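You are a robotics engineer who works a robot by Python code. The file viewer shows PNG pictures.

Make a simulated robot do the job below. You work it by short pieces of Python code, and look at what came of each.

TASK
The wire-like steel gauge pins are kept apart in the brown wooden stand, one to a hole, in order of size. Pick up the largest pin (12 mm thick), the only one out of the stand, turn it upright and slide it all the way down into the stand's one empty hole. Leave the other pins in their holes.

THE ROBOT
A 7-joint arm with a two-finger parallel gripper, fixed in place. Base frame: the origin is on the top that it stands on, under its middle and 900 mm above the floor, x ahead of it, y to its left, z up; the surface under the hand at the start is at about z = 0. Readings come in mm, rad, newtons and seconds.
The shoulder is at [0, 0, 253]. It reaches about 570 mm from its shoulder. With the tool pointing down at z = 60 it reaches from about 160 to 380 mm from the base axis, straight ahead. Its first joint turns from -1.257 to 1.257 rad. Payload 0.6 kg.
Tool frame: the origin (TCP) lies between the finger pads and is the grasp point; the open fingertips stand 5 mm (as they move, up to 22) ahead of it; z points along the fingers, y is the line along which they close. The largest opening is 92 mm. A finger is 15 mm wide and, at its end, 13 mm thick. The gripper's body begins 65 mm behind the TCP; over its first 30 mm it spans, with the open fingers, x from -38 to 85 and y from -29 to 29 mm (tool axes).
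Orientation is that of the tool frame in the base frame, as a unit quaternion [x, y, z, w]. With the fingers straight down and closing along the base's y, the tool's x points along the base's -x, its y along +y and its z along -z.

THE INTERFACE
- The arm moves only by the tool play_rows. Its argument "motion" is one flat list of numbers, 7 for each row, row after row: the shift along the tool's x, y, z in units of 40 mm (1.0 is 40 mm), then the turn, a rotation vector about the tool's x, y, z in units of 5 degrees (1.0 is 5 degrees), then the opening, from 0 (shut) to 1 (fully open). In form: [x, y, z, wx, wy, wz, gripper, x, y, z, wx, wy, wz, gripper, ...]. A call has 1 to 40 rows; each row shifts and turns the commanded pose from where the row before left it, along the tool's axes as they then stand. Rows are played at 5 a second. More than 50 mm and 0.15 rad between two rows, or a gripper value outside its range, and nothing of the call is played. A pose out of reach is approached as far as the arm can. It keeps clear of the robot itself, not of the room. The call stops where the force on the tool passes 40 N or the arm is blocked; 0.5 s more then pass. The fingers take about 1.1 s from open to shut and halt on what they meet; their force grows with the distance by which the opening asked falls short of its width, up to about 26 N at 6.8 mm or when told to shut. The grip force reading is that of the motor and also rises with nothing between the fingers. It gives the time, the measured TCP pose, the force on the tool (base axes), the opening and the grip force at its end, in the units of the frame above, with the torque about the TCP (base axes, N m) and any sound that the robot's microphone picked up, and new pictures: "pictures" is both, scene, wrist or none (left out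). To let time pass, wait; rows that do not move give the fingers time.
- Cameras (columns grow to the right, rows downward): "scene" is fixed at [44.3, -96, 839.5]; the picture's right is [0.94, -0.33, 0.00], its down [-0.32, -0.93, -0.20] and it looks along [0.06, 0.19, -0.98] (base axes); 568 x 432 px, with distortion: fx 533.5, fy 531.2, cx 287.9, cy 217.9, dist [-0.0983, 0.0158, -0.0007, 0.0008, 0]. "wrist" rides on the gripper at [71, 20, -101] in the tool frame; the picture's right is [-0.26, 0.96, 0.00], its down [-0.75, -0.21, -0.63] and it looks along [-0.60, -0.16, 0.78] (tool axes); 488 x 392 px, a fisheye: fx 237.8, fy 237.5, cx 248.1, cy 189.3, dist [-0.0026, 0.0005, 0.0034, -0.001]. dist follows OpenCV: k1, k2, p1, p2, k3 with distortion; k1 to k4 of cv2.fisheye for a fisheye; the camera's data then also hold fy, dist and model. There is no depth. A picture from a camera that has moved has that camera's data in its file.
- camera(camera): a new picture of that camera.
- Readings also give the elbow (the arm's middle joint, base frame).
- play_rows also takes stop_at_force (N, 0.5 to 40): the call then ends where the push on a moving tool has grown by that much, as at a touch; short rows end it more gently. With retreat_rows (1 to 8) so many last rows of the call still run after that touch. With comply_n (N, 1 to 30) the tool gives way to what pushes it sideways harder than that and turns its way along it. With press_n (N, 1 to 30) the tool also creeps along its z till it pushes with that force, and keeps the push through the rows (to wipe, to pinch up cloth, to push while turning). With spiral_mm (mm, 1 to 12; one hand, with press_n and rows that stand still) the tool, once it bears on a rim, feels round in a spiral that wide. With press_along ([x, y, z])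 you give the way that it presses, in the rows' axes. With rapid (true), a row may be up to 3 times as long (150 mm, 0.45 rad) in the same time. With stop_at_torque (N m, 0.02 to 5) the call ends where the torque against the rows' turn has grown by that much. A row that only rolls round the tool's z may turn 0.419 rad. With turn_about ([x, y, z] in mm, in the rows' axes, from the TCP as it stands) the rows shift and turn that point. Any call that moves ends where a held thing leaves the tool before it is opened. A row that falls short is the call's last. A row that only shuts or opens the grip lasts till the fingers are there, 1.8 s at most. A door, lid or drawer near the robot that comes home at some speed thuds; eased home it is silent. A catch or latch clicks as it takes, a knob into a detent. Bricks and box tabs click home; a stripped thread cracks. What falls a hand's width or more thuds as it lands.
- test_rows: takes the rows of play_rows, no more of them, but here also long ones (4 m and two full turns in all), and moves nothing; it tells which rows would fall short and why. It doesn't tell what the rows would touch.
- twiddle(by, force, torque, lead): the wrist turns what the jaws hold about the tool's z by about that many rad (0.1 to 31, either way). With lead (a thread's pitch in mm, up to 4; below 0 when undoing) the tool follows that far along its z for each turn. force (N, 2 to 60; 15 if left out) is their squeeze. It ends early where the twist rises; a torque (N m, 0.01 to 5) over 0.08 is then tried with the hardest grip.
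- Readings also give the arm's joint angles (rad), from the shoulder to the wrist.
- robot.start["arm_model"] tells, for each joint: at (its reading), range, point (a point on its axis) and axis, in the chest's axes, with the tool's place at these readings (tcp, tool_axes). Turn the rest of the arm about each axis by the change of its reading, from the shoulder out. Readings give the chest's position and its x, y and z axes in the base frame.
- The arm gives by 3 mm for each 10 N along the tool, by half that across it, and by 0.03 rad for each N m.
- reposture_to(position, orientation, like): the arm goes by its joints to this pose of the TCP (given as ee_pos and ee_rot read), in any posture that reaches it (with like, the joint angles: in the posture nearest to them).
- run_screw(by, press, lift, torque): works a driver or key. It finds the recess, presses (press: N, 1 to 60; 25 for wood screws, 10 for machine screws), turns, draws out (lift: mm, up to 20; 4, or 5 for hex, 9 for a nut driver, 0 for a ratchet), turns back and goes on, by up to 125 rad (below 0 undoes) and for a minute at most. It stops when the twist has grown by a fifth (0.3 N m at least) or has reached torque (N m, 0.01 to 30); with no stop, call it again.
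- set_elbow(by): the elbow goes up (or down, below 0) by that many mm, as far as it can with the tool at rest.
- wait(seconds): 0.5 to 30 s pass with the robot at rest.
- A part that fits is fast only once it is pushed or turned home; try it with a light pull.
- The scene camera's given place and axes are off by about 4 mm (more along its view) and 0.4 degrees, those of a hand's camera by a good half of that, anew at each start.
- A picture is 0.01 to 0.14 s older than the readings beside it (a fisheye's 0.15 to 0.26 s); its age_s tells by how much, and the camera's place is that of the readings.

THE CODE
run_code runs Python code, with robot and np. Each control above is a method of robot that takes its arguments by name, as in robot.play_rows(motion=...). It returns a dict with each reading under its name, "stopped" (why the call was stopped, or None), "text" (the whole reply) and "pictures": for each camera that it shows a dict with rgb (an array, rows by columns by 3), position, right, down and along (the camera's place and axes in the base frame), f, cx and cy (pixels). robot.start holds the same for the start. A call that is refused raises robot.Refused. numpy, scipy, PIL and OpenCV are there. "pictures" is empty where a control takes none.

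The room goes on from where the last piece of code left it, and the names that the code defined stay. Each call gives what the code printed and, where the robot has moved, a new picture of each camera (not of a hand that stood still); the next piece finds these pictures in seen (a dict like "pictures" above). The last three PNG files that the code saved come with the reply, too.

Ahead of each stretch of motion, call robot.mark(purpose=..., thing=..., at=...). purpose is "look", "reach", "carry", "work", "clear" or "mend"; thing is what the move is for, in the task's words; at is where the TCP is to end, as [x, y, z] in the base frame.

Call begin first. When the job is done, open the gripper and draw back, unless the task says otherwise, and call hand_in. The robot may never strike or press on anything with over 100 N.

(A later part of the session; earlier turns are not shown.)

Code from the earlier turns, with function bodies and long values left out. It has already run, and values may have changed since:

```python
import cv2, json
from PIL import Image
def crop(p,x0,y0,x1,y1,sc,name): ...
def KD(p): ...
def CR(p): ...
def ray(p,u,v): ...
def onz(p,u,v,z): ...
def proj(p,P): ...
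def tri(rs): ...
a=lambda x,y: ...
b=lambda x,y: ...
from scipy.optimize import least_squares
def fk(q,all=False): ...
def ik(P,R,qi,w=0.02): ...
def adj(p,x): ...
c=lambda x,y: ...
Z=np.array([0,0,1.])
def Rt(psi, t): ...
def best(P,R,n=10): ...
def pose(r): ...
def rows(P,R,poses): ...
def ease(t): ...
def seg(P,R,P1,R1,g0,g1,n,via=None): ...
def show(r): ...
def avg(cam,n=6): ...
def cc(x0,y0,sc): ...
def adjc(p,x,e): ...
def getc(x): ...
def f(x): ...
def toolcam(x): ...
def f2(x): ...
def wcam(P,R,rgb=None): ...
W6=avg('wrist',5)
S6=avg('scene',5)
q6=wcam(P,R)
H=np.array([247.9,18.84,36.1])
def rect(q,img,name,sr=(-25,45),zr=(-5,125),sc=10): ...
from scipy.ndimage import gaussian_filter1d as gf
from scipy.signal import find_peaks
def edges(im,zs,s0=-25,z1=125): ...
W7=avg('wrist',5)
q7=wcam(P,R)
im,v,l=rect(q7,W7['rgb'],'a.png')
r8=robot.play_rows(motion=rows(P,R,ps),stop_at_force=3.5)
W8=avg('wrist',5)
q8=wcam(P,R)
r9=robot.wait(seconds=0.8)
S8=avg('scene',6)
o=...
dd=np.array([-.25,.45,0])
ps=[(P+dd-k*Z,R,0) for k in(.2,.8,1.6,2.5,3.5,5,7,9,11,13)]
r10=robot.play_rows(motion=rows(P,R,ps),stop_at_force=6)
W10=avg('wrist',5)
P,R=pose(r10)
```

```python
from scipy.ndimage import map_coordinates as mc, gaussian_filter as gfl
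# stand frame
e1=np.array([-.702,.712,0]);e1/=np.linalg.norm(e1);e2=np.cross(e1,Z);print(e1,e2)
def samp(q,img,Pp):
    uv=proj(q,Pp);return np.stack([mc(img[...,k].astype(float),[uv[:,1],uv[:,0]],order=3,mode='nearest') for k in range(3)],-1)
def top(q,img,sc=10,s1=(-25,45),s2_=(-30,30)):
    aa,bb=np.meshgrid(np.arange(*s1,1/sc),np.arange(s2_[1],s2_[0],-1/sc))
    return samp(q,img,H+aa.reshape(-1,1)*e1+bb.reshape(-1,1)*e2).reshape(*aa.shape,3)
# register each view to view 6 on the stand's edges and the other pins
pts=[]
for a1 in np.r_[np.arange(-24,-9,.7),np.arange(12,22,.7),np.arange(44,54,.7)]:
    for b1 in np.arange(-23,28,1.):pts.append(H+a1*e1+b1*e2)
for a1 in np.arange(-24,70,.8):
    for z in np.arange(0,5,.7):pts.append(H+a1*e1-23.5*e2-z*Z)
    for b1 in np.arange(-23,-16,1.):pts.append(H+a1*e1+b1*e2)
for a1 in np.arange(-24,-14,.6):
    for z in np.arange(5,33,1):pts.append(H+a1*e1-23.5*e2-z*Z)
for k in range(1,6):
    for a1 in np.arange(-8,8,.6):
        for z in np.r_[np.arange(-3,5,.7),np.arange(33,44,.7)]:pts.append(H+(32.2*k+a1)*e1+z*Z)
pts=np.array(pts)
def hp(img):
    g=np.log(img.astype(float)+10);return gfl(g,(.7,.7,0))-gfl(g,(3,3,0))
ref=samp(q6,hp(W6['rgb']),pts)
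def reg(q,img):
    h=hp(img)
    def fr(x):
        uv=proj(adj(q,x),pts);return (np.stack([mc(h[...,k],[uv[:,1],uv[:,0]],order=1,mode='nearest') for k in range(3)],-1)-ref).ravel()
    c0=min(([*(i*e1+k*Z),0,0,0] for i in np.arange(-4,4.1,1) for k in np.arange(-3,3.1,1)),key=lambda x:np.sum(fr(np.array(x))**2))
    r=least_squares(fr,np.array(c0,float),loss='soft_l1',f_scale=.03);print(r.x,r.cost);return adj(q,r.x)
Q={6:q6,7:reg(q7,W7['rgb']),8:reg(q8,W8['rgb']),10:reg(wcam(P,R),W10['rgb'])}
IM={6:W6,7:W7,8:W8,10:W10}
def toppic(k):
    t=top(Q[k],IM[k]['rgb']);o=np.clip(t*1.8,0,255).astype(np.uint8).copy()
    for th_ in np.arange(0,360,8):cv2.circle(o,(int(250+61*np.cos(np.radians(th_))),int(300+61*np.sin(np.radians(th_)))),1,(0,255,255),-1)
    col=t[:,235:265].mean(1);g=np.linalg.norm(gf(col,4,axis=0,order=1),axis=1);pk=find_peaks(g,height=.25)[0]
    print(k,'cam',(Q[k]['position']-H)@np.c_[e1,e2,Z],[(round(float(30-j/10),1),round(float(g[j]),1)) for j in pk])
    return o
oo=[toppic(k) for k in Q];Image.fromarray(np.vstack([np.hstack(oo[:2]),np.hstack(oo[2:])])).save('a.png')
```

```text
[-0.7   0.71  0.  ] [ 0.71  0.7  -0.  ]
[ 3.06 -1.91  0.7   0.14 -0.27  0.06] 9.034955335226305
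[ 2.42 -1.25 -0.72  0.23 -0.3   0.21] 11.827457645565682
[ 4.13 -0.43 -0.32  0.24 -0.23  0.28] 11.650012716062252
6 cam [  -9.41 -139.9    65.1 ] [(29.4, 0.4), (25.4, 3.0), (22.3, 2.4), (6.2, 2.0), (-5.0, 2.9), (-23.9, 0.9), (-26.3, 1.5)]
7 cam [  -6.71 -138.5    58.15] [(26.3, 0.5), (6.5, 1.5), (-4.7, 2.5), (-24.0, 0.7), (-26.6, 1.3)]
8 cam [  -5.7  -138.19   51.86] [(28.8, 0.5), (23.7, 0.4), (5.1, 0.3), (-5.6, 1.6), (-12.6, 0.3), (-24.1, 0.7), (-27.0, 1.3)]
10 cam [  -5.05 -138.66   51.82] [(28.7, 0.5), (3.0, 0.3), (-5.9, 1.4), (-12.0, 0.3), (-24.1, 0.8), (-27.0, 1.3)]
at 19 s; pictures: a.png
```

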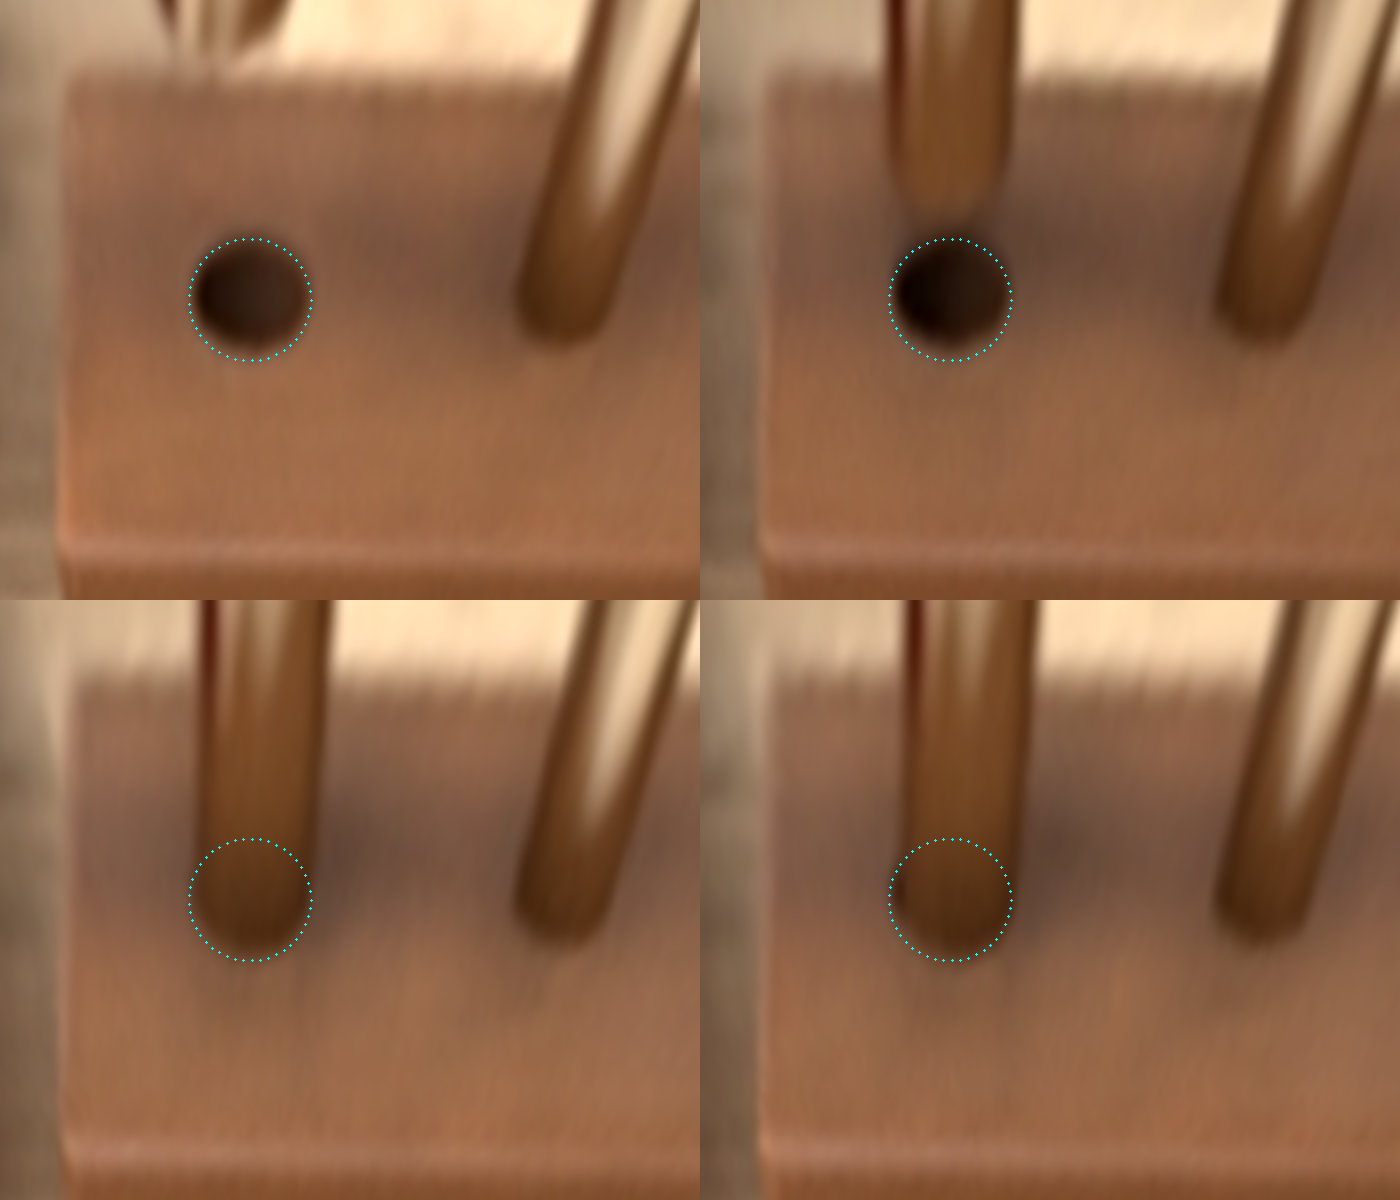

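```python
dd=-.55*e1+1.2*e2
ps=[(P+.4*dd+.6*Z,R,0),(P+dd+.6*Z,R,0)]+[(P+dd-k*Z,R,0) for k in(0,.8,1.6,2.5,3.5,5,7,9,11,13)]
r11=robot.play_rows(motion=rows(P,R,ps),stop_at_force=6);show(r11)
W11=avg('wrist',5)
P,R=pose(r11)
im,_,_=rect(wcam(P,R),W11['rgb'],'b.png')
Q[11]=reg(wcam(P,R),W11['rgb']);IM[11]=W11;Image.fromarray(toppic(11)).save('a.png')
```

```text
time_s: 20.7
ee_pos: [237.9, 7.7, 96.1]
ee_rot: [-0.412, 0.777, 0.222, 0.422]
force: [0.0, -0.3, -0.1]
moment: [0.06, -0.03, -0.01]
width: 11.8
grip_force: 25.9
joint angles: [0.667, 0.862, -0.274, 2.236, -1.199, 0.234, -1.651]
elbow: [120.5, -103.6, 359.8]
joints allow a turn about the tool's z of: [4.712, -1.396]
chest position: [-0.2, -0.2, 253.5]
chest axes: [[1.0, 0.0, 0.0], [0.0, 1.0, 0.0], [0.0, 0.0, 1.0]]
stopped in row 8: the force on the tool changed by as much as was asked; the commanded pose now lies on the row's line, as far along as the tool got
[ 1.46 -2.06 -0.66  0.25 -0.12  0.44] 11.57482337307718
11 cam [  -5.21 -137.54   51.91] [(28.3, 0.4), (-1.2, 0.3), (-5.3, 1.7), (-11.8, 0.3), (-24.1, 0.7), (-26.9, 1.3)]
at 21 s; pictures: scene, wrist, b.png, a.png
```

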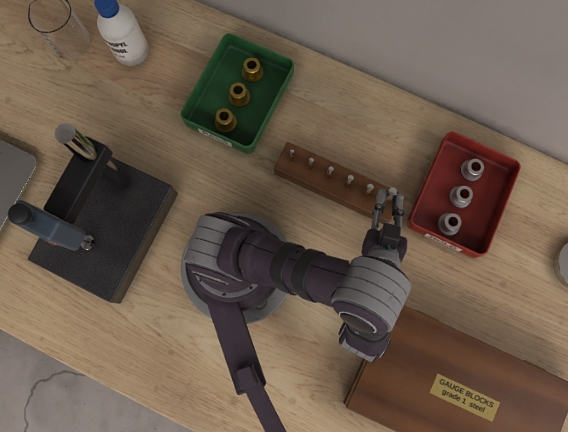

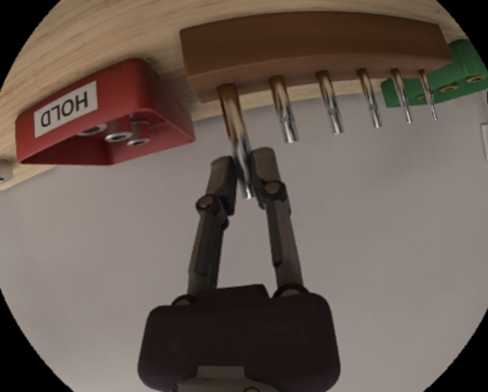

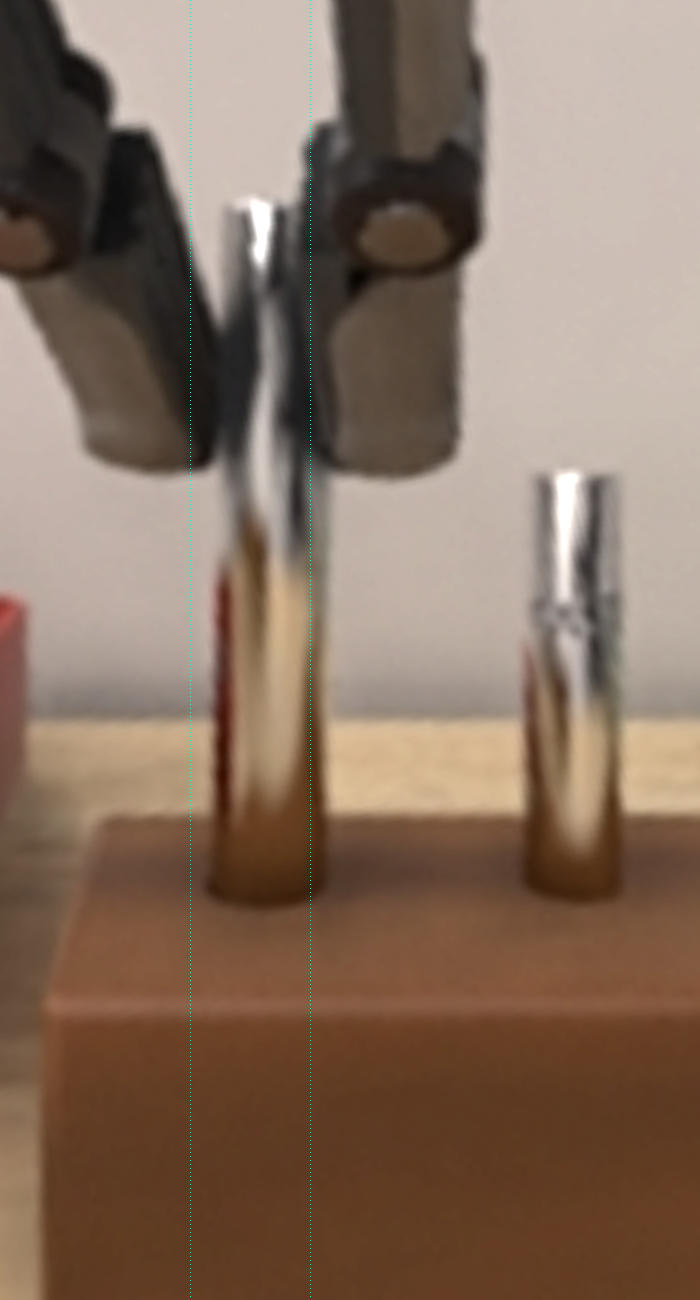

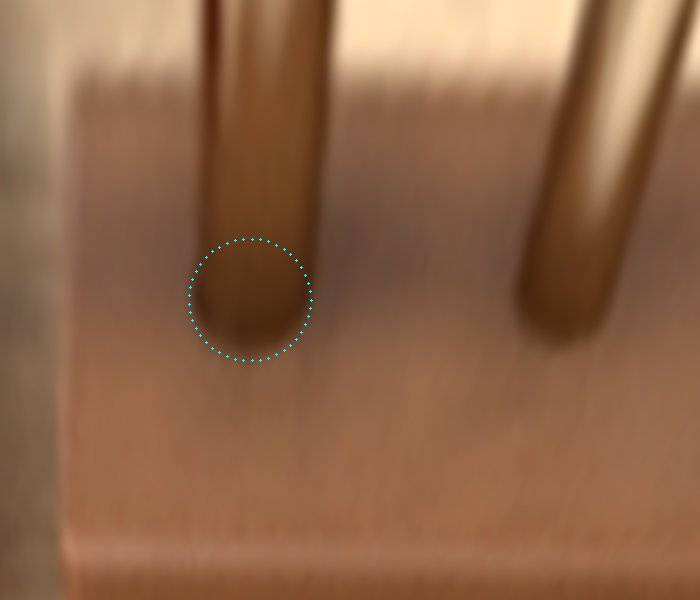

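```python
robot.mark(purpose='work',thing='largest pin',at=[float(x) for x in P-29*Z])
r12=robot.play_rows(motion=[0,0,0,0,0,0,0]*10,press_n=6,press_along=[float(x) for x in R.T@(-Z)],spiral_mm=2);show(r12)
W12=avg('wrist',5)
P,R=pose(r12)
im,_,_=rect(wcam(P,R),W12['rgb'],'b.png')
```

```text
time_s: 28.9
ee_pos: [237.8, 6.8, 68.6]
ee_rot: [-0.416, 0.776, 0.225, 0.416]
force: [-0.3, 1.3, 0.5]
mean force: [-0.27, -0.07, 2.13]
moment: [0.03, 0.0, 0.02]
width: 11.8
grip_force: 26.3
joint angles: [0.672, 1.005, -0.248, 2.15, -1.183, 0.185, -1.691]
elbow: [129.4, -109.3, 335.8]
joints allow a turn about the tool's z of: [4.712, -1.222]
the tool went since the first touch: [1.6, -0.9, -27.1]
chest position: [-0.2, -0.2, 253.5]
chest axes: [[1.0, 0.0, 0.0], [0.0, 1.0, 0.0], [0.0, 0.0, 1.0]]
stopped in row 10: it sank and bears again, or is held from two sides; the commanded pose is now the measured one
at 29 s; pictures: scene, wrist, b.png
```

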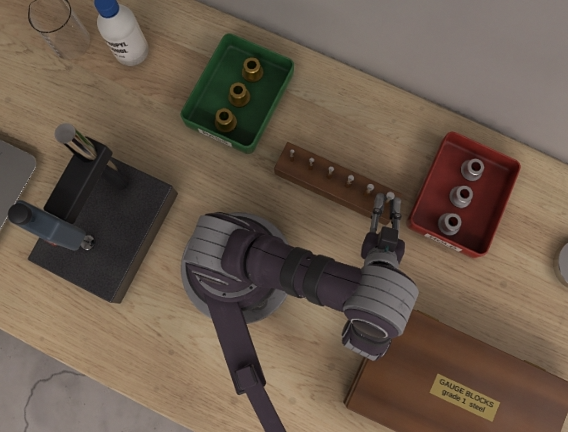

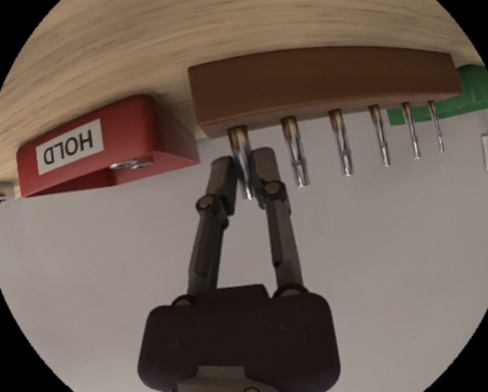

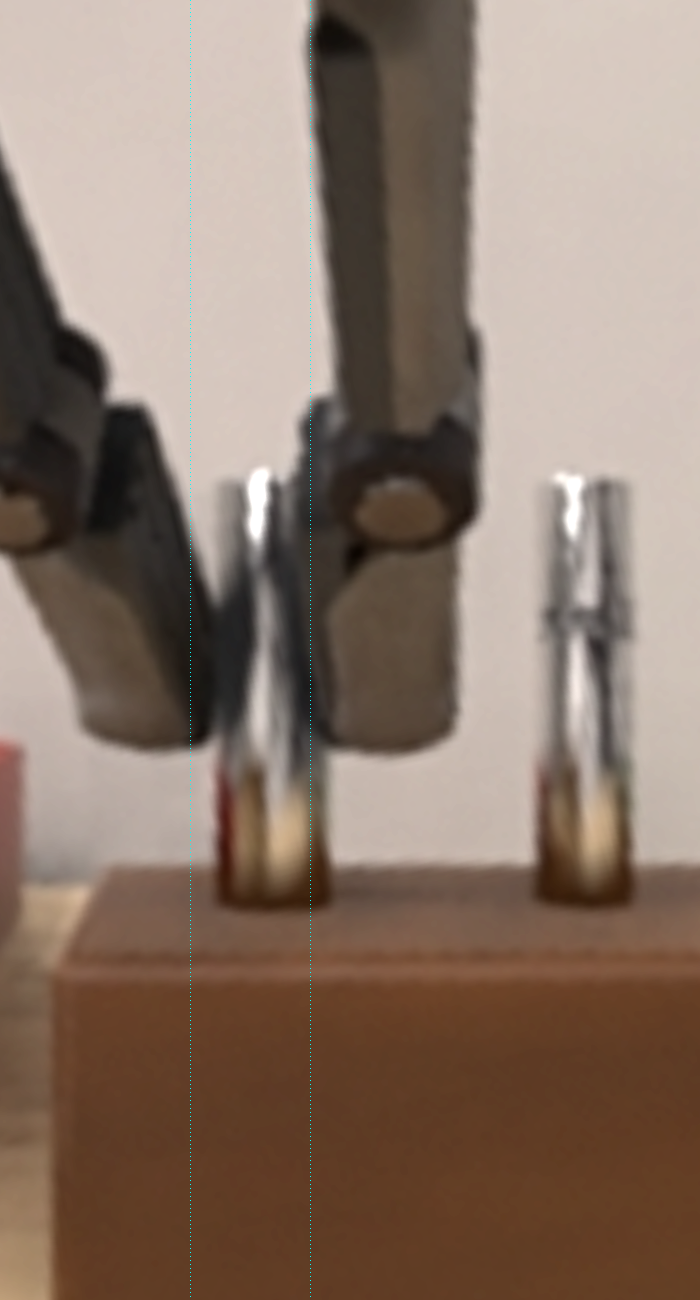

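```python
Pe=P-45*R[:,2]+30*Z
ps=[(P,R,.21)]+seg(P,R,Pe,R,.21,.21,7,via=P-35*R[:,2])
ps=ps[:-3]+[(p,r_,g) for (p,r_,_),g in zip(ps[-3:],(.3,.45,.55))]
m=rows(P,R,ps);t=robot.test_rows(motion=m)['text'];print(t)
if 'every row' in t:
    robot.mark(purpose='clear',thing='largest pin',at=[float(x) for x in Pe])
    r13=robot.play_rows(motion=m);show(r13)
    W13=avg('wrist',5);S13=avg('scene',5);P,R=pose(r13)
    rect(wcam(P,R),W13['rgb'],'a.png',sr=(-35,190),zr=(-10,110),sc=6)
    Image.fromarray(np.hstack([cv2.resize(x['rgb'][120:260,265:425],None,fx=4.5,fy=4.5,interpolation=cv2.INTER_CUBIC) for x in(S6,S13)])).save('b.png')
```

```text
every row is in reach
time_s: 31.3
ee_pos: [216.7, -22.4, 122.9]
ee_rot: [-0.416, 0.778, 0.223, 0.416]
force: [0.1, -0.4, -0.1]
moment: [0.01, 0.03, 0.01]
width: 51.0
grip_force: 0.1
joint angles: [0.822, 0.719, -0.295, 2.224, -1.215, 0.464, -1.614]
elbow: [92.5, -109.4, 381.7]
joints allow a turn about the tool's z of: [4.538, -1.396]
chest position: [-0.2, -0.2, 253.5]
chest axes: [[1.0, 0.0, 0.0], [0.0, 1.0, 0.0], [0.0, 0.0, 1.0]]
at 31 s; pictures: scene, wrist, a.png, b.png
```

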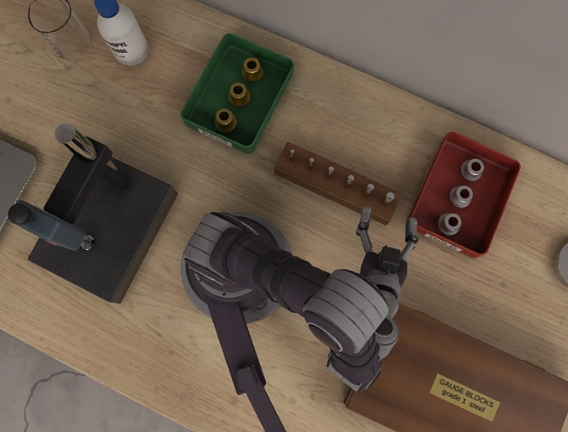

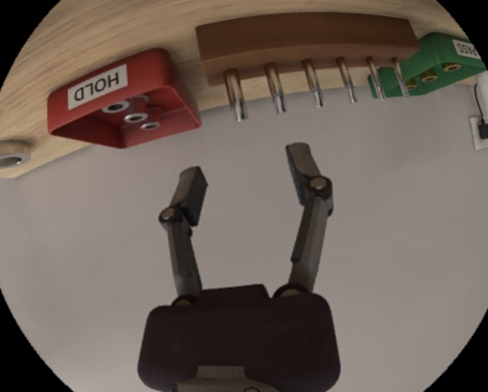

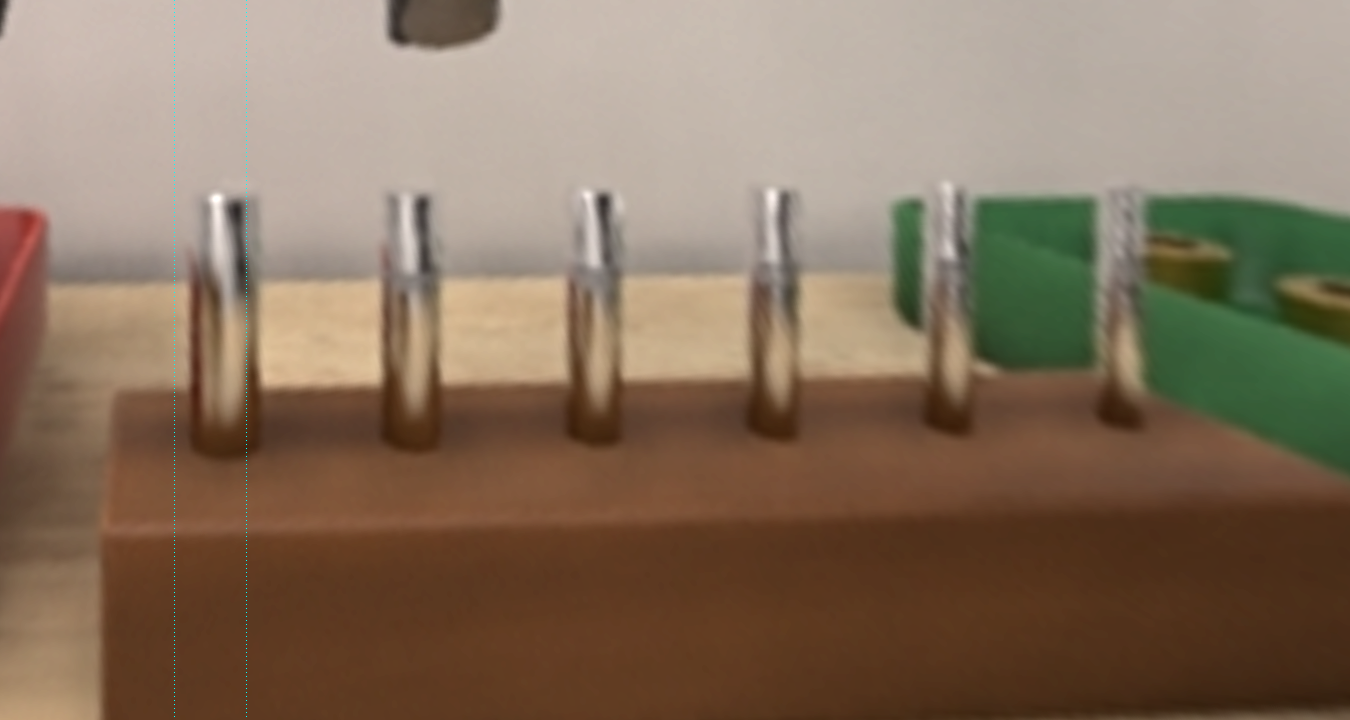

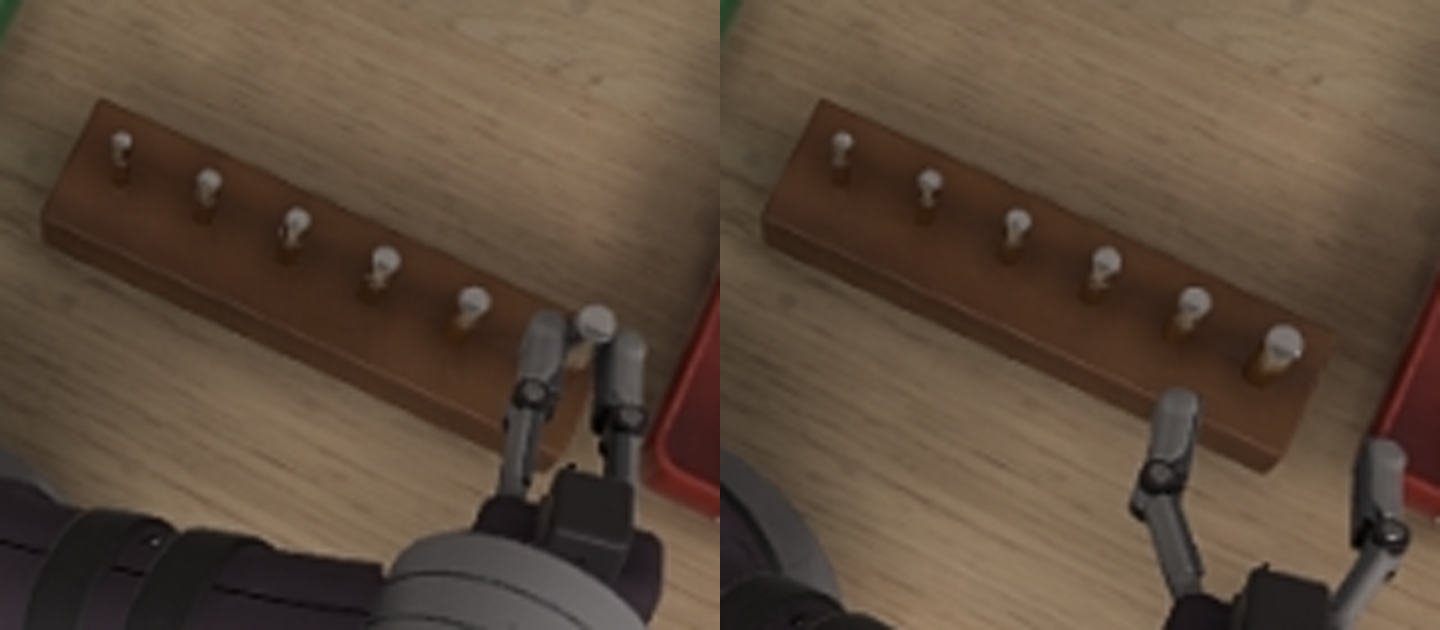

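Request:
hand_in()

```text
Handed in.
```

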